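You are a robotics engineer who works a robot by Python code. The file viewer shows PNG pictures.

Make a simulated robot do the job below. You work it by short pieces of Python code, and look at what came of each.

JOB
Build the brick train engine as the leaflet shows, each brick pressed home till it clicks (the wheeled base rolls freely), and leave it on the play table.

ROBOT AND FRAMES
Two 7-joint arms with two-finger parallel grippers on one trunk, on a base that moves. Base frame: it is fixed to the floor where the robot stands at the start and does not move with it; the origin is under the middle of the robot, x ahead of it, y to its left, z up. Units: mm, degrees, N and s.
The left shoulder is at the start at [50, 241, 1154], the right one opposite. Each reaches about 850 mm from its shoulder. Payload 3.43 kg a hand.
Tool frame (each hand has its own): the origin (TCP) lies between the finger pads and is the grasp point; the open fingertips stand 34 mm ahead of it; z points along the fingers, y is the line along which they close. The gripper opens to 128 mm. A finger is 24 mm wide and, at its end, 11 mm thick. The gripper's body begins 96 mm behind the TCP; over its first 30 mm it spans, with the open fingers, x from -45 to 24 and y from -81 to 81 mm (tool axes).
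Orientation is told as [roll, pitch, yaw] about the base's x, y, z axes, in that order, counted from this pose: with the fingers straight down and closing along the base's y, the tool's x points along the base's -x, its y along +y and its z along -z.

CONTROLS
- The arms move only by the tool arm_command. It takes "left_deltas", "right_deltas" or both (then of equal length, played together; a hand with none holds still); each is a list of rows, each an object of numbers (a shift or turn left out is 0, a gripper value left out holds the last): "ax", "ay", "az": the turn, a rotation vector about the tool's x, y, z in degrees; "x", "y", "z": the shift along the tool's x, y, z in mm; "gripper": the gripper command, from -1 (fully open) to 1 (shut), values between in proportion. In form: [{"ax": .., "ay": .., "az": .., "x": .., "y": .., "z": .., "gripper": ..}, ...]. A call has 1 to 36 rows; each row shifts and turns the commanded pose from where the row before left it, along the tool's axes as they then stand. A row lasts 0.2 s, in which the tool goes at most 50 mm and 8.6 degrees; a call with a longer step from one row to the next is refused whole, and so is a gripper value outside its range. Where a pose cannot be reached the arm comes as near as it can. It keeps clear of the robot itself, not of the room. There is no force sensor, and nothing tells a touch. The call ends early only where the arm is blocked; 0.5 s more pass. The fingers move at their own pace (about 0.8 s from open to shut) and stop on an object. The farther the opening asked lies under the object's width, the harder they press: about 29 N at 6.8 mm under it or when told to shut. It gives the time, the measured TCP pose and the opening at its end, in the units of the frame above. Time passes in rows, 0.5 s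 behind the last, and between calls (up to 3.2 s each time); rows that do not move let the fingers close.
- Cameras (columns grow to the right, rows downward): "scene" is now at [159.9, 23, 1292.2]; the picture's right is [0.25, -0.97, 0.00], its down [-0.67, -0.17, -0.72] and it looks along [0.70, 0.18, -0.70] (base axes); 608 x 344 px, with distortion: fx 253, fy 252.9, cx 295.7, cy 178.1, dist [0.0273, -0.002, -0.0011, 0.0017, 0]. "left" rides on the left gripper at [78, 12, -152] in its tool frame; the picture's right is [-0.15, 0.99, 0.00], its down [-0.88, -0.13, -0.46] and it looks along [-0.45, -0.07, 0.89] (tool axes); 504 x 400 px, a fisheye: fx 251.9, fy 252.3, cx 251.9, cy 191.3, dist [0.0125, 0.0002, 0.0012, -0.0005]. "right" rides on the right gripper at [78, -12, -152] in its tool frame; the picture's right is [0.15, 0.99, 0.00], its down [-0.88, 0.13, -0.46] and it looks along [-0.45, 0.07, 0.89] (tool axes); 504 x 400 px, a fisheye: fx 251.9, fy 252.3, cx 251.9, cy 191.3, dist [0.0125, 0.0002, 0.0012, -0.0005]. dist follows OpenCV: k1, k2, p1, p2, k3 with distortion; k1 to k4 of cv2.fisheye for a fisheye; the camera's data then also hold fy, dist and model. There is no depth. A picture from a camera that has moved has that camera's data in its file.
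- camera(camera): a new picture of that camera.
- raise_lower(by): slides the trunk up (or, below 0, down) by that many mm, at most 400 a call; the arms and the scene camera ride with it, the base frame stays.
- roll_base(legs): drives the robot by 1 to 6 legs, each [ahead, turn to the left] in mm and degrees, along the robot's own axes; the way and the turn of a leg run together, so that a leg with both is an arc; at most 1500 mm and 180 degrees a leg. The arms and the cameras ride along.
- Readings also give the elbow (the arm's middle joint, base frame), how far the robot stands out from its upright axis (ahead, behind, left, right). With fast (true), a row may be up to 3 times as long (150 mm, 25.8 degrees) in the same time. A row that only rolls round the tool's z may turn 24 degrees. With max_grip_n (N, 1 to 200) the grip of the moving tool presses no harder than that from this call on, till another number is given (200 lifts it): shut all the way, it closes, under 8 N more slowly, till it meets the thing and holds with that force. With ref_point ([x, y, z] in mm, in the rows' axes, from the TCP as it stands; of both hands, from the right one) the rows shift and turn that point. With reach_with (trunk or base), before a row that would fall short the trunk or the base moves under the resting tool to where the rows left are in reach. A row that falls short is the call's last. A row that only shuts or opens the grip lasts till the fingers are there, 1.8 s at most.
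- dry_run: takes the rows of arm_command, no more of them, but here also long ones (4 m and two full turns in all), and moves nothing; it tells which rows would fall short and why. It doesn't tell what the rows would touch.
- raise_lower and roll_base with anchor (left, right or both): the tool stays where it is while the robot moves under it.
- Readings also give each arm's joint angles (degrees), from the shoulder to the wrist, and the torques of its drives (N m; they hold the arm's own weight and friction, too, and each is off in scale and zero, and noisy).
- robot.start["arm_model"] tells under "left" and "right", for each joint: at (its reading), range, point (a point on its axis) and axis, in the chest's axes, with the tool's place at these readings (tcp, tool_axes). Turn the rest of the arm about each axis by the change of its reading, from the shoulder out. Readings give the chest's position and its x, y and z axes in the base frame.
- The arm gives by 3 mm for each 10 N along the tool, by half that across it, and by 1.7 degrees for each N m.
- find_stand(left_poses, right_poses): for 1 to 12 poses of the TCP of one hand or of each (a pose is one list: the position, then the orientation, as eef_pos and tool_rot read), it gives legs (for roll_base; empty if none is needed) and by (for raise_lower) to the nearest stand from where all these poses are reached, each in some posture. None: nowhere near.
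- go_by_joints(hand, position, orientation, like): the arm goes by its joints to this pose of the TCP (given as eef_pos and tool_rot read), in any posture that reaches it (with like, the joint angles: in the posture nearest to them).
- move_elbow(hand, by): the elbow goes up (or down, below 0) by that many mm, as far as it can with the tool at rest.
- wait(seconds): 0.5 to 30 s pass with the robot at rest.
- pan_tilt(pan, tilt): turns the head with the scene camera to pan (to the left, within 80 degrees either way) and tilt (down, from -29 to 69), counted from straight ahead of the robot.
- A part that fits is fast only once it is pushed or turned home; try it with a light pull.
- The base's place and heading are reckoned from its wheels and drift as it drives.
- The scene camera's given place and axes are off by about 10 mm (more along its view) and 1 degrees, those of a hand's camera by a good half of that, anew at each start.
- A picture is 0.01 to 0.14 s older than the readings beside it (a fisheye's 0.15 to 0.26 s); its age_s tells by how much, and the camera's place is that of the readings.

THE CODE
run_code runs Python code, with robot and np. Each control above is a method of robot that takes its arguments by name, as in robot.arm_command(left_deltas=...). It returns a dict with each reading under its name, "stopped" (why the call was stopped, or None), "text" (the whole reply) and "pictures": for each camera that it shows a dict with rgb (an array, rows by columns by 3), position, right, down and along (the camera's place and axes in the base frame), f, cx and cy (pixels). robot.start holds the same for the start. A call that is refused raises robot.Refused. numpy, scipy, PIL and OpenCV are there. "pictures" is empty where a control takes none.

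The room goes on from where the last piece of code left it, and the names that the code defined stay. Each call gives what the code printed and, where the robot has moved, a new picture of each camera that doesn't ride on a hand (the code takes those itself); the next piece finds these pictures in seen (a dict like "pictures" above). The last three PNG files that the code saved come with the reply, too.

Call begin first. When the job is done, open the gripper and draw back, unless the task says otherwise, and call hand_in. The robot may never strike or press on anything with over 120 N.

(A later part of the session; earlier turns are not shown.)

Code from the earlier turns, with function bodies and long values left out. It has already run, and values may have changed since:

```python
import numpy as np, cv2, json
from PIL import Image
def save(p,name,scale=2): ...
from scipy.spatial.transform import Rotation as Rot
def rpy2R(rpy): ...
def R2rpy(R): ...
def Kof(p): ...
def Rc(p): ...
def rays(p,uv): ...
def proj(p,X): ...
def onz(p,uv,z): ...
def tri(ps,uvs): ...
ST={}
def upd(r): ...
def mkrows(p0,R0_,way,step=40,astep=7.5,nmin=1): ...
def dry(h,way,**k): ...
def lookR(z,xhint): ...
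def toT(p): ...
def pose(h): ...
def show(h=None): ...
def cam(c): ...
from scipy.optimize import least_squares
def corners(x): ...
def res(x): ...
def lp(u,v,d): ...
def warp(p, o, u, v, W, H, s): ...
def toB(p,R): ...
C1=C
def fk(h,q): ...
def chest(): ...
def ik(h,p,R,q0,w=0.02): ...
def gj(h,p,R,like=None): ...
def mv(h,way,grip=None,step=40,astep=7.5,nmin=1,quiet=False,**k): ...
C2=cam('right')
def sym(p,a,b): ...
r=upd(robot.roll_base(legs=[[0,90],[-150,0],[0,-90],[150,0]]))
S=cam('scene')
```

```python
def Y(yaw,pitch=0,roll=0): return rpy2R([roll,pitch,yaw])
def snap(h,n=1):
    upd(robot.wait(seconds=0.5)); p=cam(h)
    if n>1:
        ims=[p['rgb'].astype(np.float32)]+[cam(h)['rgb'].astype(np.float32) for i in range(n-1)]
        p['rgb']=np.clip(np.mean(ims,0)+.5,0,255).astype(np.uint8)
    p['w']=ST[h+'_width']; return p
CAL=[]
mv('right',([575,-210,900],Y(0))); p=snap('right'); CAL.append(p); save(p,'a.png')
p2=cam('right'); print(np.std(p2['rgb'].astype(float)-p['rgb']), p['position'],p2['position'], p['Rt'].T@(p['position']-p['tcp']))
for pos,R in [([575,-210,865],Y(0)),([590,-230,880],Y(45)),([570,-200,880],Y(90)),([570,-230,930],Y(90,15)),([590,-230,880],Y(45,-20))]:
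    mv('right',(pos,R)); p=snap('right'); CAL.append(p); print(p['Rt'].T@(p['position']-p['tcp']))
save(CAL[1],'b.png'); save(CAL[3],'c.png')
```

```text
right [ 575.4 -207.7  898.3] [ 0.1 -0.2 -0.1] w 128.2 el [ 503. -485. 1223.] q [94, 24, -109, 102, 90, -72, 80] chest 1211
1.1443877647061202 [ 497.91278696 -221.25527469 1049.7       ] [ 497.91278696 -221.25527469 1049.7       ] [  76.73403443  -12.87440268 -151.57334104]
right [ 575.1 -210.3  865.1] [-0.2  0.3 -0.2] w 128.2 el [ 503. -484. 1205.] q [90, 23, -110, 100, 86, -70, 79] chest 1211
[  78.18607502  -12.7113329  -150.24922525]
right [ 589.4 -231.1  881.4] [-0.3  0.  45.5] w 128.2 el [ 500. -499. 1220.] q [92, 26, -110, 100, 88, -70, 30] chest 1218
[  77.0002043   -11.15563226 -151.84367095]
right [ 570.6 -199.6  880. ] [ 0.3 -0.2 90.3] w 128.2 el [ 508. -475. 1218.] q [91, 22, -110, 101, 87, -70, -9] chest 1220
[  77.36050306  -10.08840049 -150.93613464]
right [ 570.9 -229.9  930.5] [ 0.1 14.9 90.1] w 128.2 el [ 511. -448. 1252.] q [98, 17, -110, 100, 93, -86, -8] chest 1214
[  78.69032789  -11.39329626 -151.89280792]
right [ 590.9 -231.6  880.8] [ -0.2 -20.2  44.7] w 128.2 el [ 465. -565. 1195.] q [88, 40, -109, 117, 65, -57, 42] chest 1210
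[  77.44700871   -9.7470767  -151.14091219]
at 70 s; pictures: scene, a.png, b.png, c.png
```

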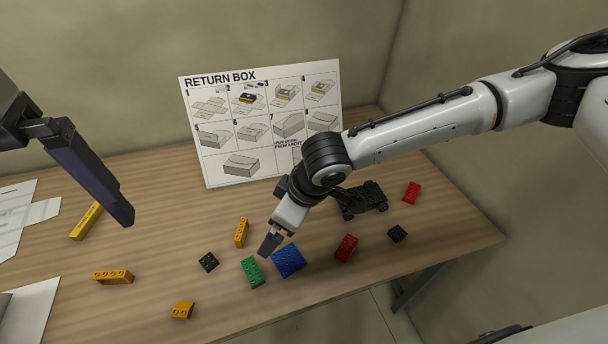

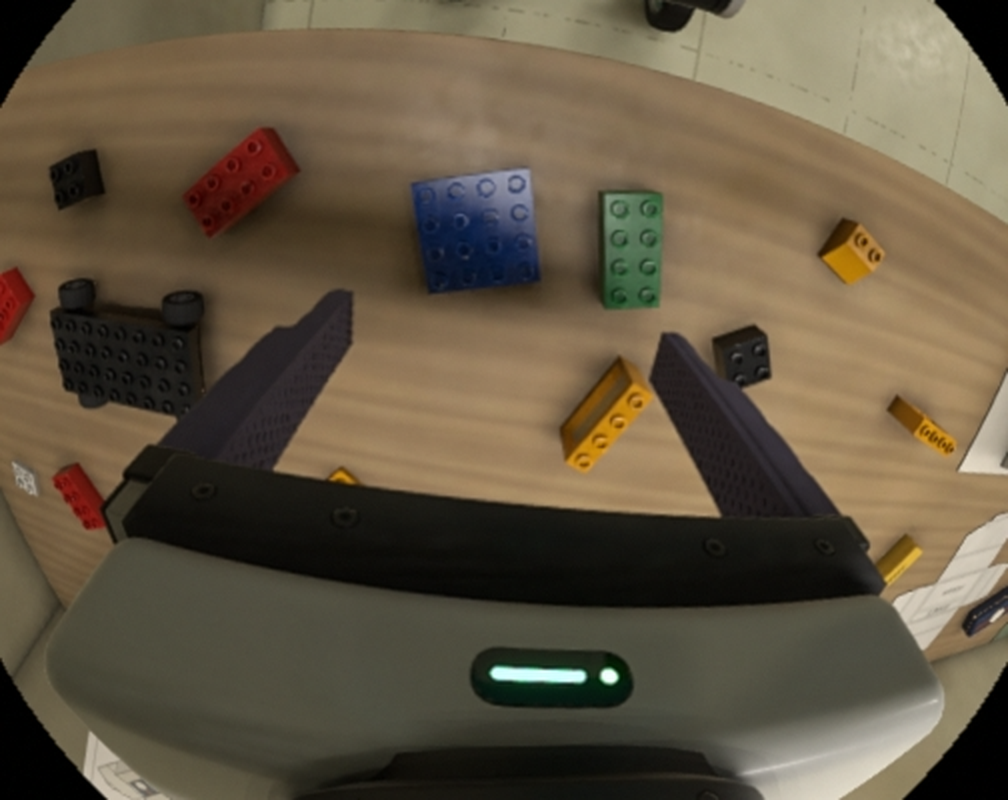

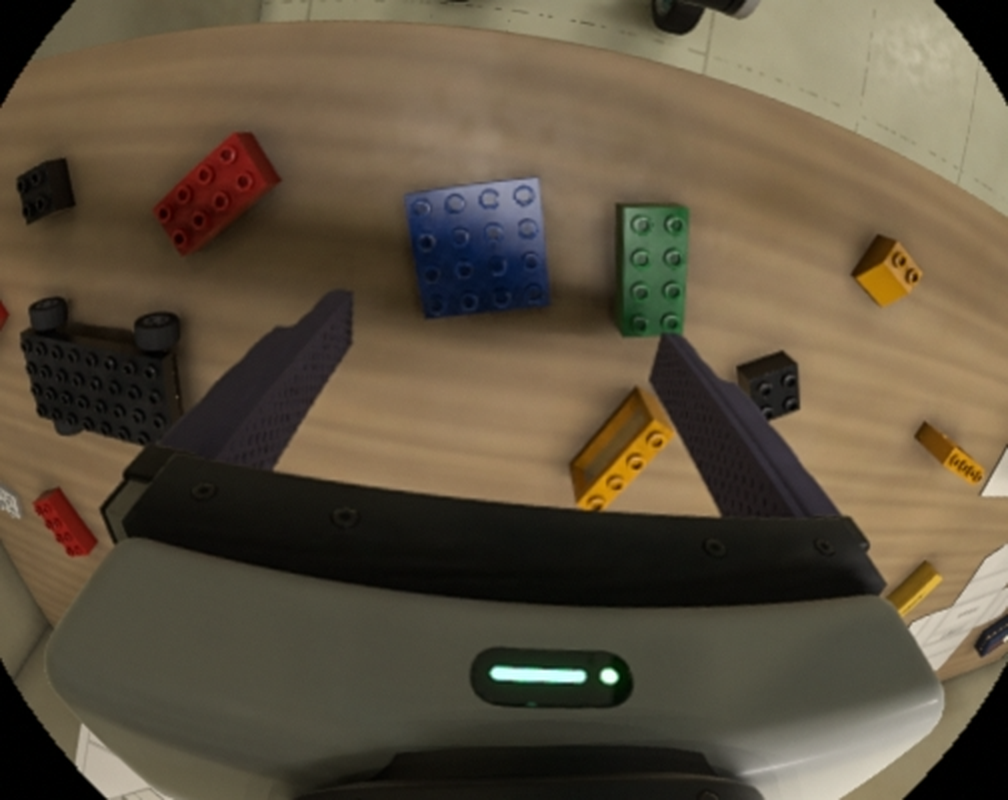

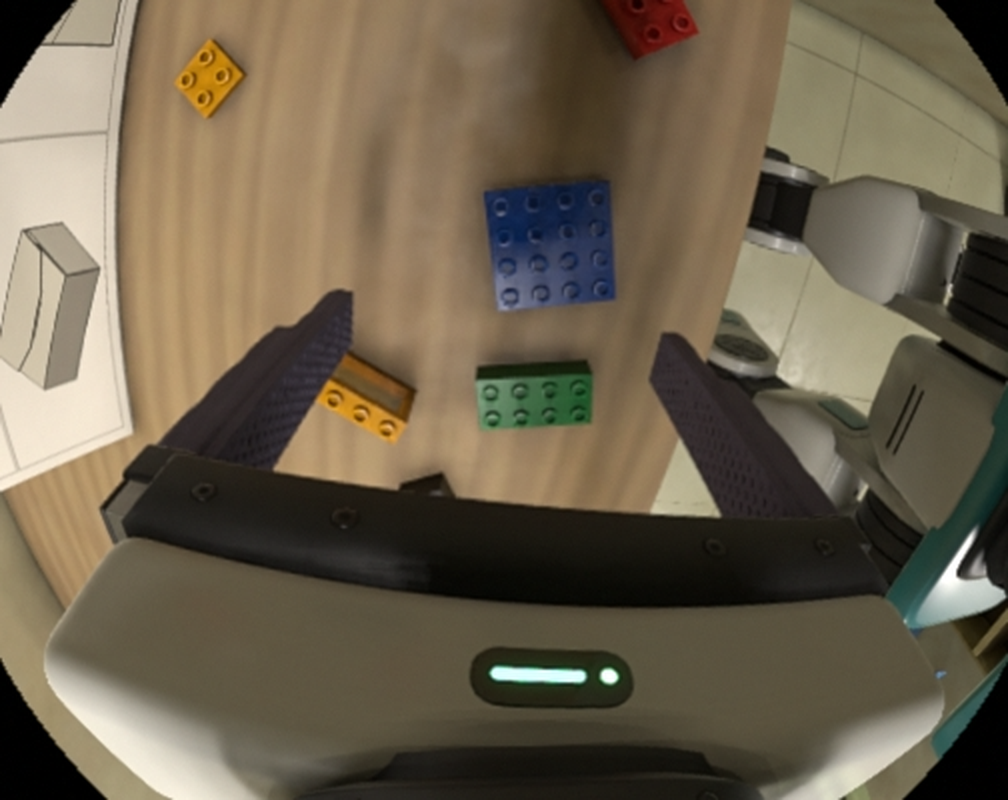

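```python
import time,os; print(os.cpu_count())
def snap(h,n=2):
    upd(robot.wait(seconds=0.5)); p=cam(h)
    if n>1:
        ims=[p['rgb'].astype(np.float32)]+[cam(h)['rgb'].astype(np.float32) for i in range(n-1)]
        p['rgb']=np.clip(np.mean(ims,0)+.5,0,255).astype(np.uint8)
    p['w']=ST[h+'_width']; p['q']=list(ST[h+'_joint angles']); p['chest']=chest(); return p
for pos,R in [([600,-230,880],Y(0,15)),([600,-200,880],Y(-30,0,15)),([590,-250,880],Y(-60)),([570,-230,875],Y(-90)),([590,-260,940],Y(-80,-15)),([600,-240,880],Y(-60,15,-15)),([620,-280,900],Y(-20,-20)),([620,-240,900],Y(20,0,-20)),([590,-260,880],Y(70,0,15)),([570,-230,870],Y(120)),([600,-280,900],Y(100,-15))]:
    mv('right',(pos,R)); p=snap('right'); CAL.append(p)
def sheet(ps,name,cols=4,s=1):
    ims=[cv2.resize(p['rgb'] if isinstance(p,dict) else p,None,fx=s,fy=s,interpolation=cv2.INTER_CUBIC) for p in ps]
    H=max(i.shape[0] for i in ims);W=max(i.shape[1] for i in ims)
    out=np.zeros((H*((len(ims)+cols-1)//cols),W*min(cols,len(ims)),3),np.uint8)
    for k,i in enumerate(ims): out[k//cols*H:k//cols*H+i.shape[0],k%cols*W:k%cols*W+i.shape[1]]=i
    Image.fromarray(out).save(name)
sheet(CAL[5:],'a.png')
```

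```text
2
right [ 599.  -227.2  880.6] [-0.  15.4 -0.2] w 128.2 el [ 511. -470. 1191.] q [87, 21, -105, 80, 104, -82, 59] chest 1210
right [ 600.3 -200.7  880.7] [ 15.1   0.1 -30. ] w 128.2 el [ 487. -531. 1194.] q [88, 32, -106, 107, 78, -60, 109] chest 1210
right [ 589.  -251.6  881.3] [ -0.2  -0.1 -59.9] w 128.2 el [ 489. -522. 1203.] q [90, 31, -107, 102, 86, -74, 134] chest 1210
right [ 571.6 -230.   874.9] [  0.2  -0.2 -90.1] w 128.2 el [ 496. -505. 1193.] q [88, 28, -106, 104, 84, -74, 169] chest 1208
right [ 588.3 -259.1  939.5] [  0.  -14.8 -80.1] w 128.2 el [ 504. -478. 1243.] q [98, 22, -106, 102, 90, -89, 160] chest 1207
right [ 599.7 -240.4  881.8] [-15.3  15.4 -60.1] w 128.2 el [ 501. -489. 1170.] q [82, 24, -99, 77, 106, -85, 110] chest 1214
right [ 619.5 -278.7  899.7] [  0.  -19.9 -20. ] w 128.2 el [ 486. -529. 1221.] q [93, 32, -112, 112, 65, -76, 108] chest 1214
right [ 620.8 -240.6  900.4] [-20.    0.2  19.8] w 128.2 el [ 515. -433. 1229.] q [96, 14, -113, 92, 85, -86, 60] chest 1208
right [ 589.3 -259.9  880. ] [14.9 -0.1 70.4] w 128.2 el [ 488. -524. 1188.] q [86, 31, -103, 90, 102, -78, -13] chest 1208
right [ 569.3 -229.3  868.5] [-1.000e-01 -1.000e-01  1.203e+02] w 128.2 el [ 495. -503. 1195.] q [88, 28, -107, 104, 84, -73, -42] chest 1208
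right [ 602.4 -280.2  899.4] [-1.000e-01 -1.470e+01  1.002e+02] w 128.2 el [ 450. -583. 1192.] q [87, 44, -100, 102, 95, -67, -43] chest 1208
at 95 s; pictures: scene
```

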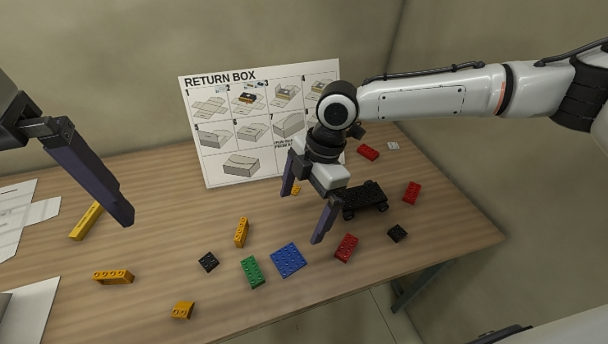

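```python
from scipy.ndimage import map_coordinates, gaussian_filter
G=dict(P=16.0,HB=19.2,HP=6.4,HW=38.4,rs=4.7,hs=4.5,gap=0.1,ZT=780.0)
def Rz(a): return Rot.from_euler('z',a,degrees=True).as_matrix()
KIND=dict(red1=(4,2,'HB'),red2=(4,2,'HB'),red3=(4,2,'HB'),green=(4,2,'HB'),blue=(4,4,'HP'),oplate=(2,2,'HP'),white=(2,2,'HP'),blk1=(2,2,'HB'),blk2=(2,2,'HB'),win1=(4,1,'HW'),win2=(4,1,'HW'),slope=(2,2,'HB'),base=(8,4,'HD'))
G['HD']=6.4; G['toe']=3.2
def dims(n,g=None):
    g=g or G; nx,ny,h=KIND[n]; return nx*g['P']/2-g['gap'],ny*g['P']/2-g['gap'],g[h]
def studs(n,g=None):
    g=g or G; nx,ny,h=KIND[n]
    s=[((i-(nx-1)/2)*g['P'],(j-(ny-1)/2)*g['P']) for i in range(nx) for j in range(ny)]
    if n=='slope': s=[a for a in s if a[0]>0]
    return np.array(s)
def segs(n,g=None):
    g=g or G; a,b,H=dims(n,g); S=[]
    if n=='slope':
        prof=[(-a,0),(a,0),(a,H),(0,H),(-a,g['toe'])]
    else: prof=[(-a,0),(a,0),(a,H),(-a,H)]
    for i,(x,z) in enumerate(prof):
        x2,z2=prof[(i+1)%len(prof)]
        S.append(((x,-b,z),(x,b,z)))
        for y in(-b,b): S.append(((x,y,z),(x2,y,z2)))
    return np.array(S,float)
_NS={}
def samples(n,g=None,use_studs=True):
    g=g or G; S=segs(n,g)
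    if n not in _NS: _NS[n]=[max(1,int(np.linalg.norm(s[1]-s[0])/2)) for s in S]
    X=[];T=[];K=[]
    for s,m in zip(S,_NS[n]):
        t=(np.arange(m)+1.)/(m+1); d=s[1]-s[0]; X.append(s[0]+t[:,None]*d); T.append(np.tile(d/np.linalg.norm(d),(m,1)))
        K+=[2 if (s[0][2]==0 and s[1][2]==0) else 0]*m
    H=dims(n,g)[2]; an=np.arange(12)*np.pi/6; c,s_=np.cos(an),np.sin(an)
    for (x,y) in studs(n,g):
        X.append(np.c_[x+g['rs']*c,y+g['rs']*s_,np.full(12,H+g['hs'])]); T.append(np.c_[-s_,c,0*c]); K+=[1]*12
    return np.vstack(X),np.vstack(T),np.array(K)
def hit_convex(o,X,N,D,eps=0.5):
    # segment o->X against convex {N x <= D}; True if it runs through the inside
    d=X-o; L=np.linalg.norm(d,axis=1); d=d/L[:,None]
    den=d@N.T; num=(D-N@o)[None,:]
    with np.errstate(divide='ignore',invalid='ignore'): t=num/den
    t0=np.where(den<0,t,-1e9).max(1); t1=np.where(den>0,t,1e9).min(1)
    return (np.minimum(t1,L)-np.maximum(t0,0))>eps
BN=np.array([[1,0,0],[-1,0,0],[0,1,0],[0,-1,0],[0,0,1],[0,0,-1.]])
def hit_box(o,X,lo,hi,eps=0.3): return hit_convex(o,X,BN,np.array([hi[0],-lo[0],hi[1],-lo[1],hi[2],-lo[2]]),eps)
def hit_cyl(o,X,c,r,z0,z1):
    d=X-o; A=d[:,0]**2+d[:,1]**2+1e-9; oc=o[:2]-c; B=d[:,:2]@oc; C=oc@oc-r*r; disc=B*B-A*C
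    sq=np.sqrt(np.maximum(disc,0)); ta=(-B-sq)/A; tb=(-B+sq)/A
    u0=(z0-o[2])/d[:,2];u1=(z1-o[2])/d[:,2]
    t0=np.maximum(ta,np.minimum(u0,u1)); t1=np.minimum(np.minimum(tb,np.maximum(u0,u1)),1)
    return (disc>0)&((t1-t0)*np.linalg.norm(d,axis=1)>0.3)
def occl(n,R,t,o,X,m=0.0,sm=0.8,own=None):
    ol=R.T@(o-t); Xl=(X-t)@R; a,b,H=dims(n)
    if n=='slope':
        nn=np.array([-(H-G['toe']),0,a]); nn/=np.linalg.norm(nn)
        h=hit_convex(ol,Xl,np.vstack([BN,nn]),np.r_[a+m,a+m,b+m,b+m,H+m,m,nn[2]*H+m],0.3)
    else: h=hit_box(ol,Xl,[-a-m,-b-m,-m],[a+m,b+m,H+m])
    for c in studs(n):
        hh=hit_cyl(ol,Xl,c,G['rs']+sm,H,H+G['hs']+sm)
        if own is not None: hh&=~own
        h|=hh
    return h
EXT={}
def nominal(h):
    s=1 if h=='left' else -1
    ps=[robot.start['pictures'].get(h)]
    return None
_r=[p['Rt'].T@Rc(p) for p in CAL]; EXT0={'right':(Rot.from_matrix(_r).mean().as_matrix(),np.mean([p['Rt'].T@(p['position']-p['tcp']) for p in CAL],0))}
print(EXT0, np.degrees([Rot.from_matrix(EXT0['right'][0].T@x).as_rotvec() for x in _r]).std(0), np.std([p['Rt'].T@(p['position']-p['tcp']) for p in CAL],0))
EXT['right']=EXT0['right']
def setcam(p,R,t):
    q=dict(p); q['right'],q['down'],q['along']=R.T; q['position']=t; return q
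def withtool(p,tcp=None,Rt=None,ext=None):
    tcp=p['tcp'] if tcp is None else tcp; Rt=p['Rt'] if Rt is None else Rt; Re,te=ext or EXT[p['name']]
    q=setcam(p,Rt@Re,tcp+Rt@te); q['tcp']=tcp;q['Rt']=Rt; return q
def gripocc(p,X):
    if 'Rt' not in p: return np.zeros(len(X),bool)
    o=p['Rt'].T@(p['position']-p['tcp']); Xl=(X-p['tcp'])@p['Rt']; w=p['w']/2; m=FM
    h=hit_box(o,Xl,[-45,-95,-140],[25+m,95,-93])
    for s in(1,-1):
        y=sorted([s*(w-m*0.6),s*(w+13+m)]); h|=hit_box(o,Xl,[-12-m,y[0],-96],[12+m,y[1],34+m])
        y=sorted([s*(w-m*0.6),s*(w+20+m)]); h|=hit_box(o,Xl,[-12-m,y[0],-96],[12+m,y[1],5])
    return h
FM=5
def prep(p):
    if '_im' not in p: p['_im']=gaussian_filter(np.sqrt(p['rgb'].astype(np.float32)/255+0.02),(0.6,0.6,0))
    return p['_im']
def search(p,X,T,rng=3,thr=0.012):
    im=prep(p); uv=proj(p,X); tv=proj(p,X+T*0.2)-uv; ln=np.linalg.norm(tv,axis=1); tv/=ln[:,None]+1e-9; nv=np.c_[-tv[:,1],tv[:,0]]
    s=np.arange(-rng-1,rng+1.01,0.25); prof=0
    for off in(-0.7,0,0.7):
        P=uv[:,None,:]+s[None,:,None]*nv[:,None,:]+off*tv[:,None,:]
        prof=prof+np.stack([map_coordinates(im[...,c],[P[...,1],P[...,0]],order=1,mode='nearest') for c in range(3)],-1)/3
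    g=np.linalg.norm(prof[:,4:]-prof[:,:-4],axis=2); g=gaussian_filter(g,(0,1.0)); ss=s[2:-2]
    pk=np.zeros_like(g,bool); pk[:,1:-1]=(g[:,1:-1]>g[:,:-2])&(g[:,1:-1]>=g[:,2:])
    sc=np.where(pk,np.sqrt(g)*np.exp(-0.5*(ss/(rng*0.7))**2),0); i=np.clip(sc.argmax(1),1,len(ss)-2); k=np.arange(len(i))
    a,b,c=g[k,i-1],g[k,i],g[k,i+1]; d=ss[i]+0.25*np.clip(0.5*(a-c)/(a-2*b+c-1e-9),-1,1)
    H,W=im.shape[:2]
    ok=(sc.max(1)>0)&(b>thr)&(np.abs(d)<rng)&(ln>0.04)&(uv[:,0]>4)&(uv[:,0]<W-5)&(uv[:,1]>4)&(uv[:,1]<H-5)
    if p['model']=='fisheye': ok&=np.hypot(uv[:,0]-252,uv[:,1]-195)<270
    return uv+d[:,None]*nv,nv,b,ok
def visible(p,n,parts,X,K):
    v=~gripocc(p,X)
    for m,(R,t) in parts.items():
        if m!=n and np.linalg.norm(t-parts[n][1])>200: continue
        v&=~(occl(m,R,t,p['position'],X,own=(K==1)) if m==n else occl(m,R,t,p['position'],X,m=-0.15))
    return v
def overlay(p,parts,names=None,s=5,pad=14,found=None):
    pts=[]
    for n in names or parts:
        R,t=parts[n]; X,T,K=samples(n); Xw=X@R.T+t; v=visible(p,n,parts,Xw,K); pts.append(proj(p,Xw[v]))
    uv=np.vstack(pts)
    if len(uv)==0: return np.zeros((10,10,3),np.uint8)
    H,W=p['rgb'].shape[:2]; x0,y0=np.maximum(uv.min(0)-pad,0).astype(int); x1,y1=np.minimum(uv.max(0)+pad,[W,H]).astype(int)
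    if x1<=x0+2 or y1<=y0+2: return np.zeros((10,10,3),np.uint8)
    im=(255*(p['rgb'][y0:y1,x0:x1]/255.)**0.7).astype(np.uint8); im=cv2.resize(im,None,fx=s,fy=s,interpolation=cv2.INTER_CUBIC)
    for q in uv: cv2.circle(im,(int(((q[0]-x0+.5)*s-.5)*16),int(((q[1]-y0+.5)*s-.5)*16)),14,(0,255,255),-1,cv2.LINE_AA,4)
    return im
def topview(p,z,c,W=200,H=200,s=3):
    # up = +x, left = +y
    return warp(p,[c[0]+H/2,c[1]+W/2,z],[0,-1,0],[-1,0,0],W,H,s)
V=[withtool(p) for p in CAL]
print(tri([V[0],V[3]],[(413/2,184/2),(609/2,181/2)]),tri([V[0],V[3]],[(529/2,168/2),(615/2,299/2)]),tri([V[0],V[3]],[(540/2,282/2),(498/2,310/2)]),tri([V[0],V[3]],[(429/2,293/2),(485/2,191/2)]),sep='\n')
```

```text
{'right': (array([[ 0.14614577, -0.88037189, -0.45120589],
       [ 0.98926252,  0.13054018,  0.06571861],
       [ 0.00104368, -0.45596557,  0.8899968 ]]), array([  77.98483688,  -11.28176496, -151.11322513]))} [0.08301342 0.07188346 0.08392963] [0.91427405 1.10918484 0.86765225]
(array([ 526.05868507, -266.16330981,  767.0944894 ]), [array([-1. , -0.7]), array([-0.9,  1. ])])
(array([ 509.29552731, -203.82392614,  768.44638521]), [array([-0.6, -0.6]), array([-0.6,  0.6])])
(array([ 572.35812675, -187.60490831,  769.84727091]), [array([-0.7, -0.7]), array([-0.7,  0.8])])
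(array([ 588.28336135, -250.48762262,  768.28400081]), [array([-0.7, -0.6]), array([-0.7,  0.8])])
at 95 s; pictures: none, as the robot has not moved
```

```python
def mosaic(views,z,c,W,H,s):
    a,b=np.meshgrid((np.arange(int(W*s))+.5)/s,(np.arange(int(H*s))+.5)/s)
    X=np.stack([c[0]+H/2-b,c[1]+W/2-a,np.full_like(a,z)],-1).reshape(-1,3); acc=0;ws=0
    for p in views:
        uv=proj(p,X).reshape(a.shape+(2,)).astype(np.float32); im=cv2.remap(p['rgb'],uv[...,0],uv[...,1],cv2.INTER_CUBIC).astype(np.float32)
        d=X-p['position']; L=np.linalg.norm(d,axis=1); w=((-d[:,2]/L)**2/L*200)**6
        w=w*~gripocc(p,X); w=w.reshape(a.shape)*((uv[...,0]>2)&(uv[...,0]<501)&(uv[...,1]>2)&(uv[...,1]<397)&(np.hypot(uv[...,0]-252,uv[...,1]-195)<270))
        acc=acc+im*w[...,None]; ws=ws+w
    return (acc/(ws[...,None]+1e-20)).astype(np.uint8)
M=mosaic(V,781,(650,-280),900,440,1.6); 
for x in range(450,870,50): 
    cv2.line(M,(0,int((870-x)*1.6)),(12,int((870-x)*1.6)),(255,255,255)); cv2.putText(M,str(x),(14,int((870-x)*1.6)+4),0,0.4,(255,255,255))
Image.fromarray(M).save('mos.png')
```

```text
at 95 s; pictures: mos.png
```

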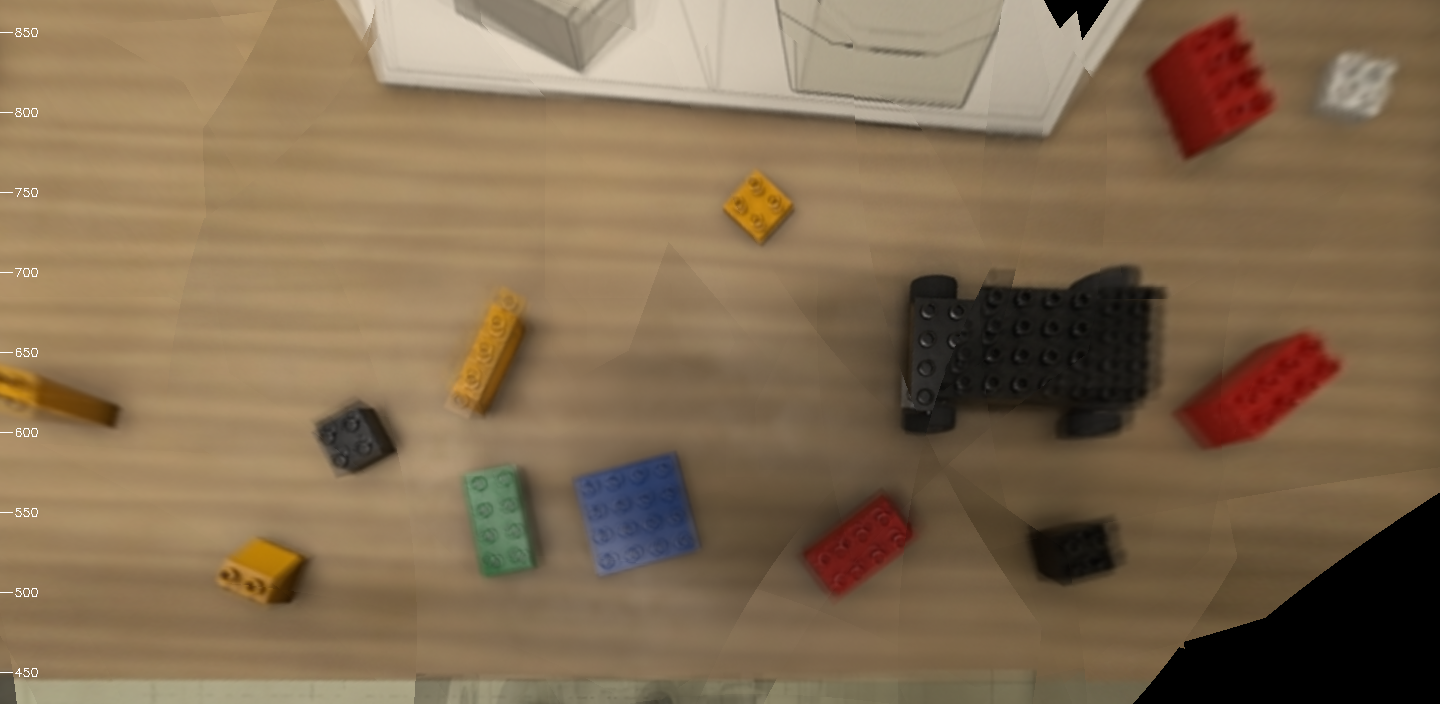

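```python
from scipy.sparse import lil_matrix
seed=dict(blue=(549,-228,13.5),green=(545,-142.5,10),red1=(528,-368,-52),oplate=(741,-304,-41),win2=(650,-134,-24),blk1=(595,-49,22))
G['ZT']=764.
def dR(v): return Rot.from_rotvec(np.radians(v)).as_matrix()
def BA(views,seed,gkeys,ranges,h='right',fitext=True,x0=None,sp=0.6,sr=0.15,stud_w=0.5,verbose=True):
    names=list(seed); nv=len(views); E0=EXT[h]
    x=np.r_[np.zeros(6),[G[k] for k in gkeys],np.ravel([seed[n] for n in names]),np.zeros(6*nv)] if x0 is None else x0.copy()
    i1=6+len(gkeys); i2=i1+3*len(names); g0=np.array([G[k] for k in gkeys])
    def unpack(x):
        ext=(E0[0]@dR(x[:3]),E0[1]+x[3:6]); g=dict(G); g.update(zip(gkeys,x[6:i1]))
        parts={n:(Rz(x[i1+3*i+2]),np.array([x[i1+3*i],x[i1+3*i+1],g['ZT']])) for i,n in enumerate(names)}
        vs=[withtool(p,p['tcp']+x[i2+6*i:i2+6*i+3],dR(x[i2+6*i+3:i2+6*i+6])@p['Rt'],ext) for i,p in enumerate(views)]
        return ext,g,parts,vs
    for p in views: prep(p)
    for rg in ranges:
        ext,g,parts,vs=unpack(x); G.update(g); obs=[]
        for p in vs:
            o=[]
            for n in names:
                R,t=parts[n]; X,T,K=samples(n); Xw=X@R.T+t
                if np.linalg.norm(t-p['position'])>360: continue
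                uv,nv_,b,ok=search(p,Xw,T@R.T,rg); ok&=visible(p,n,parts,Xw,K)
                if rg>2.5: ok&=K!=1
                if ok.sum()>8: o.append((n,np.where(ok)[0],uv[ok],nv_[ok],np.where(K[ok]==1,stud_w,np.where(K[ok]==2,0.7,1))*np.clip(b[ok]/0.05,0,1)))
            obs.append(o)
        def f(x):
            ext,g,parts,vs=unpack(x); Xw={n:samples(n,g)[0]@parts[n][0].T+parts[n][1] for n in names}; out=[]
            for p,o in zip(vs,obs):
                if not o: out.append(np.zeros(0)); continue
                P=proj(p,np.vstack([Xw[a[0]][a[1]] for a in o])); out.append(((P-np.vstack([a[2] for a in o]))*np.vstack([a[3] for a in o])).sum(1))
            return out
        w0=np.concatenate([a[4] for o in obs for a in o])
        pr=np.r_[np.full(3,1/1.0 if fitext else 1e3),np.full(3,1/6. if fitext else 1e3),[0.01 if k=='ZT' else 0.3 for k in gkeys],np.full(3*len(names),1e-3),np.tile([1/sp]*3+[1/sr]*3,nv)]
        xp=np.r_[np.zeros(6),g0,x[i1:i2],np.zeros(6*nv)]
        for it in range(2):
            r0=f(x); off=np.r_[0,np.cumsum([len(a) for a in r0])]; r=np.concatenate(r0); J=np.zeros((len(r),len(x)))
            for j in range(i2):
                y=x.copy(); y[j]+=1e-3; J[:,j]=(np.concatenate(f(y))-r)/1e-3
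            for j in range(6):
                y=x.copy(); y[i2+j::6]+=1e-3; d=(np.concatenate(f(y))-r)/1e-3
                for i in range(nv): J[off[i]:off[i+1],i2+6*i+j]=d[off[i]:off[i+1]]
            dx=np.zeros(len(x))
            for k in range(4):
                c=max(0.3,rg/4); w=w0**2/(1+((r+J@dx)/c)**2)/0.6**2
                Hs=J.T@(J*w[:,None])+np.diag(pr**2); dx=-np.linalg.solve(Hs,J.T@(w*r)+pr**2*(x-xp))
            x=x+dx
        if verbose: print(rg,len(r),'med',np.median(np.abs(r)).round(3),'ext',x[:6].round(2),dict(zip(gkeys,x[6:i1].round(2))))
    ext,g,parts,vs=unpack(x); G.update(g); sd=np.sqrt(np.diag(np.linalg.inv(Hs)))
    if verbose: print('sd',sd[:i1].round(2),'view corr',x[i2:].reshape(-1,6).std(0).round(2))
    return x,ext,parts,vs
t0=time.time()
x,ext,parts,vs=BA(CAL,seed,['ZT'],[7,6,5,4,3,2]); print(time.time()-t0)
sheet([overlay(vs[i],parts,[n],s=4) for i in(0,3,8,11) for n in('blue','green','red1','win2')],'ov.png',cols=4)
```

```text
7 9637 med 0.526 ext [ 0.17  0.3   0.4  -1.45 -2.25 -8.37] {'ZT': np.float64(774.5)}
6 9169 med 0.267 ext [  0.09   0.2    0.71  -1.21  -1.99 -10.59] {'ZT': np.float64(777.78)}
5 9066 med 0.234 ext [ 1.000e-02  1.300e-01  7.000e-01 -7.400e-01 -1.650e+00 -1.072e+01] {'ZT': np.float64(778.11)}
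4 9081 med 0.219 ext [-1.000e-02  9.000e-02  6.700e-01 -5.600e-01 -1.380e+00 -1.085e+01] {'ZT': np.float64(778.34)}
3 9052 med 0.207 ext [  0.03   0.05   0.69  -0.64  -1.14 -10.8 ] {'ZT': np.float64(778.34)}
2 15035 med 0.272 ext [  0.08   0.05   0.69  -0.88  -1.12 -10.58] {'ZT': np.float64(778.1)}
sd [0.05 0.09 0.15 0.27 0.35 0.68 0.67] view corr [0.42 0.55 0.87 0.1  0.06 0.08]
12.447194814682007
at 95 s; pictures: ov.png
```

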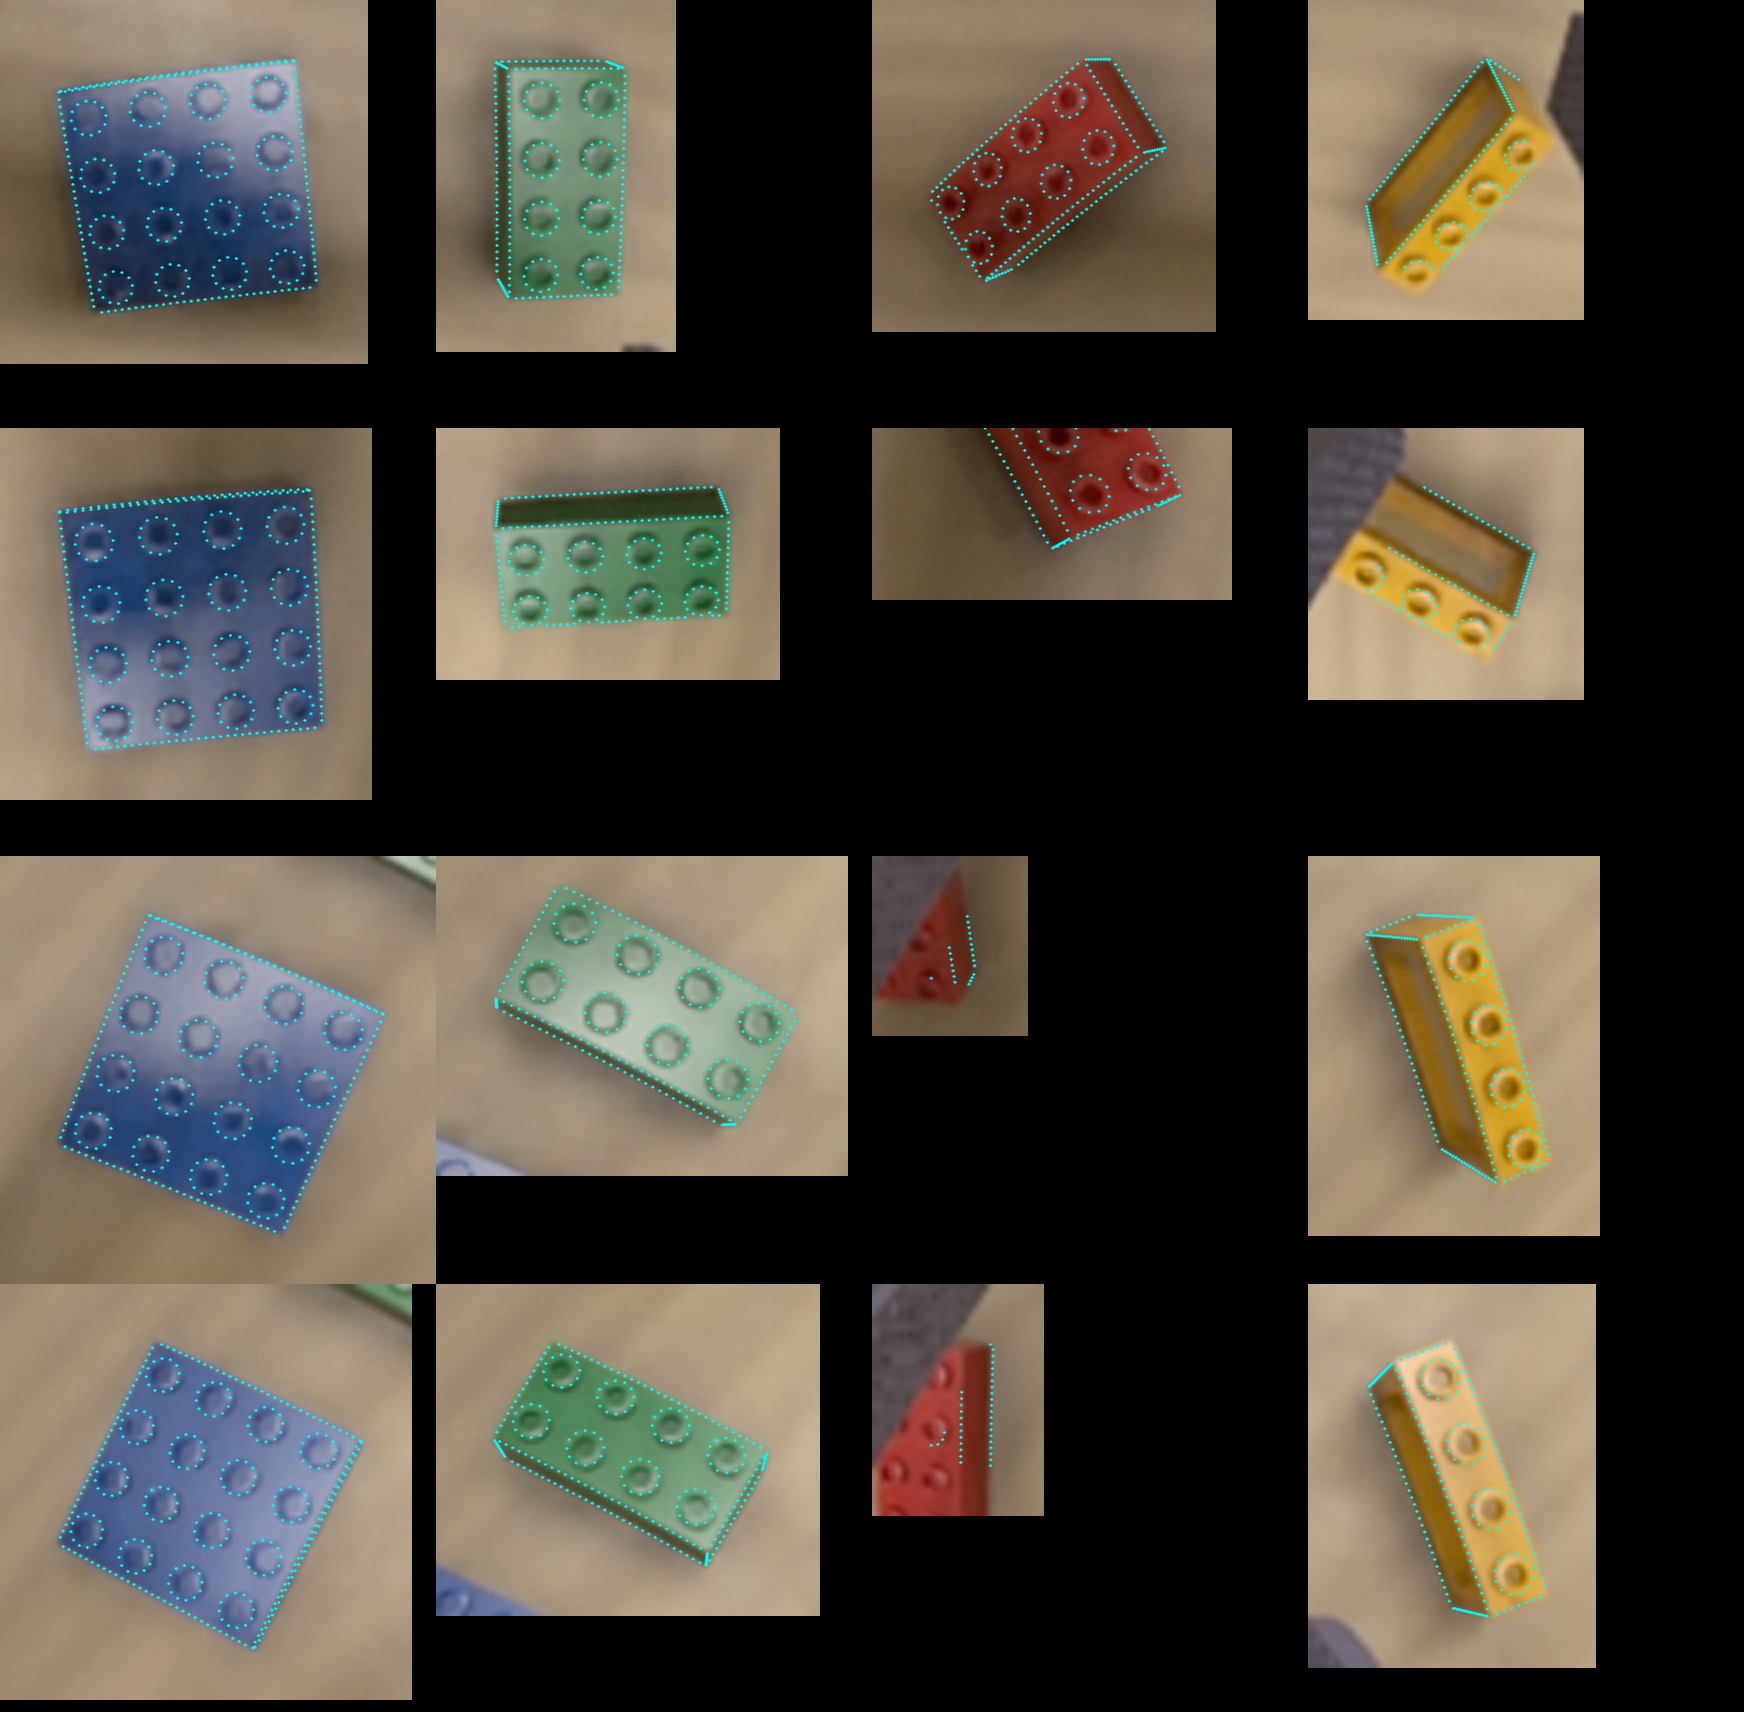

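```python
keys=['ZT','P','HB','HP','HW','rs','hs','gap']
x1=np.r_[x[:7],[G[k] for k in keys[1:]],x[7:]]
x2,ext,parts,vs=BA(CAL,seed,keys,[2,2,1.5,1.5],x0=x1)
print({n:(t.round(1),round(np.degrees(np.arctan2(R[1,0],R[0,0])),1)) for n,(R,t) in parts.items()})
def fingerov(p,s=6,box=(130,120,390,220)):
    x0,y0,x1_,y1=box; im=(255*(p['rgb'][y0:y1,x0:x1_]/255.)**0.6).astype(np.uint8); im=cv2.resize(im,None,fx=s,fy=s,interpolation=cv2.INTER_CUBIC)
    w=p['w']/2; P=[]
    for sg in(1,-1):
        for z in np.arange(-20,34.1,2): P+=[(12,sg*w,z),(-12,sg*w,z),(12,sg*(w+11),z)]
        for xx in np.arange(-12,12.1,2): P+=[(xx,sg*w,34)]
        for yy in np.arange(0,11.1,2): P+=[(12,sg*(w+yy),34)]
    for q in proj(p,np.array(P)@p['Rt'].T+p['tcp']): cv2.circle(im,(int(((q[0]-x0+.5)*s-.5)*16),int(((q[1]-y0+.5)*s-.5)*16)),20,(0,255,255),-1,cv2.LINE_AA,4)
    return im
sheet([fingerov(vs[0]),fingerov(V[0])],'f.png',cols=1)
```

```text
2 15046 med 0.25 ext [-0.01  0.06  0.72 -1.24 -1.17 -8.75] {'ZT': np.float64(780.22), 'P': np.float64(15.94), 'HB': np.float64(17.91), 'HP': np.float64(5.5), 'HW': np.float64(37.08), 'rs': np.float64(4.23), 'hs': np.float64(3.4), 'gap': np.float64(0.26)}
2 15644 med 0.243 ext [-0.01  0.08  0.73 -1.27 -1.24 -8.73] {'ZT': np.float64(780.08), 'P': np.float64(15.96), 'HB': np.float64(17.89), 'HP': np.float64(5.46), 'HW': np.float64(37.11), 'rs': np.float64(4.03), 'hs': np.float64(3.24), 'gap': np.float64(0.29)}
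1.5 15371 med 0.23 ext [ 0.01  0.08  0.75 -1.32 -1.23 -8.74] {'ZT': np.float64(780.0), 'P': np.float64(15.96), 'HB': np.float64(17.91), 'HP': np.float64(5.48), 'HW': np.float64(37.19), 'rs': np.float64(3.94), 'hs': np.float64(3.19), 'gap': np.float64(0.28)}
1.5 15362 med 0.229 ext [ 0.01  0.08  0.75 -1.33 -1.24 -8.74] {'ZT': np.float64(779.99), 'P': np.float64(15.96), 'HB': np.float64(17.91), 'HP': np.float64(5.49), 'HW': np.float64(37.2), 'rs': np.float64(3.9), 'hs': np.float64(3.16), 'gap': np.float64(0.28)}
sd [0.05 0.09 0.14 0.41 0.35 0.93 0.89 0.07 0.13 0.11 0.2  0.03 0.08 0.03] view corr [0.4  0.57 0.82 0.07 0.06 0.07]
{'blue': (array([ 549.3, -227.5,  780. ]), np.float64(14.2)), 'green': (array([ 545.3, -143.6,  780. ]), np.float64(11.3)), 'red1': (array([ 529.7, -365.6,  780. ]), np.float64(-53.5)), 'oplate': (array([ 742.8, -304.8,  780. ]), np.float64(-43.1)), 'win2': (array([ 644.5, -139.5,  780. ]), np.float64(-26.0)), 'blk1': (array([599.6, -53.8, 780. ]), np.float64(27.3))}
at 95 s; pictures: f.png
```

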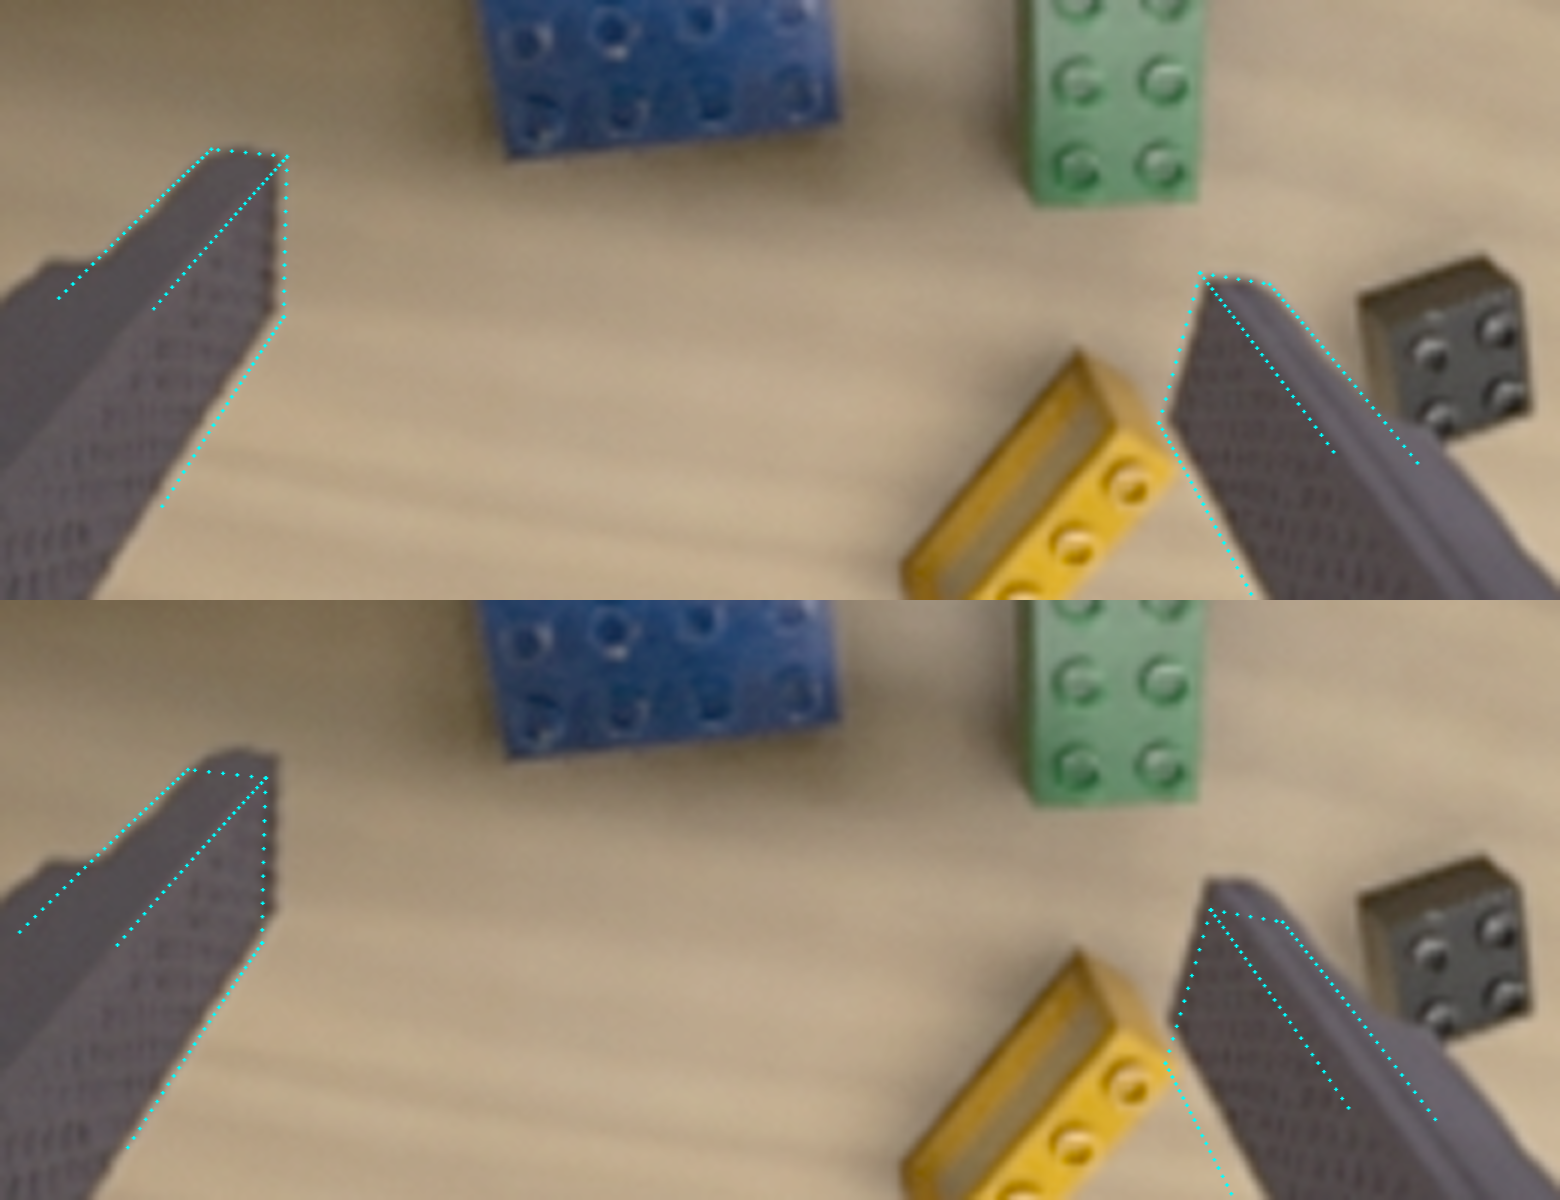

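```python
G.update(P=16.0,HB=19.2,HP=6.4,HW=38.4,rs=4.6,hs=4.0,gap=0.35,ZT=779.0)
_segs0=segs
def segs(n,g=None):
    S=_segs0(n,g).copy(); z=S[...,2]; S[...,2]=np.where(z==0,0.9,z-0.3); return S
def samples(n,g=None,use_studs=True):
    g=g or G; S=segs(n,g)
    if n not in _NS: _NS[n]=[max(1,int(np.linalg.norm(s[1]-s[0])/2)) for s in S]
    X=[];T=[];K=[]
    for s,m in zip(S,_NS[n]):
        t=(np.arange(m)+1.)/(m+1); d=s[1]-s[0]; X.append(s[0]+t[:,None]*d); T.append(np.tile(d/np.linalg.norm(d),(m,1)))
        K+=[2 if (s[0][2]<1 and s[1][2]<1) else 0]*m
    H=dims(n,g)[2]; an=np.arange(12)*np.pi/6; c,s_=np.cos(an),np.sin(an)
    for (x,y) in studs(n,g):
        X.append(np.c_[x+g['rs']*c,y+g['rs']*s_,np.full(12,H+g['hs'])]); T.append(np.c_[-s_,c,0*c]); K+=[1]*12
    return np.vstack(X),np.vstack(T),np.array(K)
def occl(n,R,t,o,X,m=0.0,sm=0.8,own=None):
    ol=R.T@(o-t); Xl=(X-t)@R; a,b,H=dims(n); z0,z1=(0.9,H-0.3) if own is not None else (0,H)
    if n=='slope':
        nn=np.array([-(H-G['toe']),0,a]); nn/=np.linalg.norm(nn)
        h=hit_convex(ol,Xl,np.vstack([BN,nn]),np.r_[a+m,a+m,b+m,b+m,z1+m,m-z0,nn[2]*z1+m],0.3)
    else: h=hit_box(ol,Xl,[-a-m,-b-m,z0-m],[a+m,b+m,z1+m])
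    for c in studs(n):
        hh=hit_cyl(ol,Xl,c,G['rs']+sm,H,H+G['hs']+sm)
        if own is not None: hh&=~own
        h|=hh
    return h
x3,ext,parts,vs=BA(CAL,seed,['ZT'],[2,1.5,1.5],x0=np.r_[x2[:6],779,x2[14:]],stud_w=0.1)
EXT['right']=ext; PARTS=dict(parts)
def fitview(p,parts,names,ranges=(3,2,1.5),sp=1.0,sr=0.15,stud_w=0.1):
    prep(p); x=np.zeros(6); mk=lambda x:withtool(p,p['tcp']+x[:3],dR(x[3:])@p['Rt']); pr=np.array([1/sp]*3+[1/sr]*3)
    for rg in ranges:
        q=mk(x); O=[]
        for n in names:
            R,t=parts[n]; X,T,K=samples(n); Xw=X@R.T+t; uv,nv_,b,ok=search(q,Xw,T@R.T,rg); ok&=visible(q,n,parts,Xw,K)
            O.append((Xw[ok],uv[ok],nv_[ok],np.where(K[ok]==1,stud_w,np.where(K[ok]==2,0.7,1))*np.clip(b[ok]/0.05,0,1)))
        Xw,uv,nv_,w0=[np.concatenate(a) for a in zip(*O)]
        f=lambda x:((proj(mk(x),Xw)-uv)*nv_).sum(1)
        r=f(x); J=np.array([(f(x+1e-3*e)-r)/1e-3 for e in np.eye(6)]).T; dx=np.zeros(6)
        for k in range(5):
            w=w0**2/(1+((r+J@dx)/max(0.3,rg/4))**2)/0.36; dx=-np.linalg.solve(J.T@(J*w[:,None])+np.diag(pr**2),J.T@(w*r)+pr**2*x)
        x=x+dx
    return mk(x)
mv('right',([585,-215,865],Y(90)))
def step(h,d,n=1,rot=(0,0,0),**k):
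    R=pose(h)[1]; l=R.T@np.array(d,float)/n; a=R.T@np.array(rot,float)/n
    r=upd(robot.arm_command(**{h+'_deltas':[dict(x=float(l[0]),y=float(l[1]),z=float(l[2]),ax=float(a[0]),ay=float(a[1]),az=float(a[2]))]*n},**k))
    if r['stopped']: print('STOPPED',r['stopped'])
    return r
last=None;lr=None
for d in [(0,0,0),(0,0,0),(0.5,0,0),(0.5,0,0),(-0.5,0,0),(-1,0,0),(0,0.5,0),(0,0.5,0),(0,-1,0),(0,0,-1),(0,0,-5),(0,0,-5),(0,0,5),(0,0,0)]:
    step('right',d); p=snap('right'); q=fitview(p,PARTS,['blue','green','win2','oplate','red1'])
    tip=q['tcp']+q['Rt'][:,2]*60
    if last is not None: print(d,'vis',(tip-last).round(2),'read',(p['tcp']-lr).round(1),'rot',R2rpy(q['Rt']).round(2))
    last=tip;lr=p['tcp']
```

```text
2 15348 med 0.243 ext [-0.    0.07  0.75 -1.28 -1.2  -8.78] {'ZT': np.float64(779.33)}
1.5 14744 med 0.229 ext [ 0.    0.06  0.76 -1.29 -1.18 -8.74] {'ZT': np.float64(779.29)}
1.5 14714 med 0.229 ext [ 0.01  0.06  0.76 -1.29 -1.17 -8.74] {'ZT': np.float64(779.29)}
sd [0.05 0.09 0.15 0.27 0.36 0.68 0.68] view corr [0.41 0.53 0.78 0.09 0.06 0.07]
right [ 583.6 -216.9  865. ] [-0.1 -0.1 89.5] w 128.2 el [ 498. -493. 1191.] q [88, 25, -107, 100, 85, -73, -12] chest 1208
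(0, 0, 0) vis [ 0.   -0.07  0.05] read [ 0.1 -0.  -0.1] rot [ 1.000e-02 -2.300e-01  8.967e+01]
(0.5, 0, 0) vis [0.3  0.6  1.01] read [-0.5  0.6  0.3] rot [ 2.000e-02 -2.300e-01  8.967e+01]
(0.5, 0, 0) vis [ 1.28  0.67 -0.03] read [1.6 2.3 0. ] rot [ 1.000e-02 -2.000e-01  8.968e+01]
(-0.5, 0, 0) vis [-0.92  0.27 -0.04] read [-1.4 -1.1  1.2] rot [ 2.000e-02 -2.300e-01  8.967e+01]
(-1, 0, 0) vis [ 0.01  0.01 -0.  ] read [0.  0.1 0. ] rot [ 2.000e-02 -2.400e-01  8.967e+01]
(0, 0.5, 0) vis [-0.   -0.01  0.01] read [0. 0. 0.] rot [ 2.000e-02 -2.400e-01  8.967e+01]
(0, 0.5, 0) vis [ 0.01 -0.    0.  ] read [0. 0. 0.] rot [ 1.000e-02 -2.400e-01  8.967e+01]
(0, -1, 0) vis [ 0.01 -0.01 -0.  ] read [-0.  -0.1  0. ] rot [ 1.000e-02 -2.300e-01  8.966e+01]
(0, 0, -1) vis [-0.03  0.04 -1.06] read [-0.   1.1 -2. ] rot [ 2.000e-02 -2.100e-01  8.967e+01]
(0, 0, -5) vis [ 0.08  0.11 -5.07] read [ 0.8 -1.1 -5.3] rot [ 6.000e-02 -2.200e-01  8.968e+01]
(0, 0, -5) vis [-0.28 -0.04 -4.54] read [-1.7 -0.8 -4.6] rot [ 3.000e-02 -2.200e-01  8.966e+01]
(0, 0, 5) vis [ 0.16 -0.06  5.14] read [-0.6  2.1  4.1] rot [-1.000e-02 -2.100e-01  8.965e+01]
(0, 0, 0) vis [-0.23  0.11 -0.2 ] read [-0.1  0.  -0.1] rot [ 0.   -0.21 89.67]
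at 109 s; pictures: scene
```

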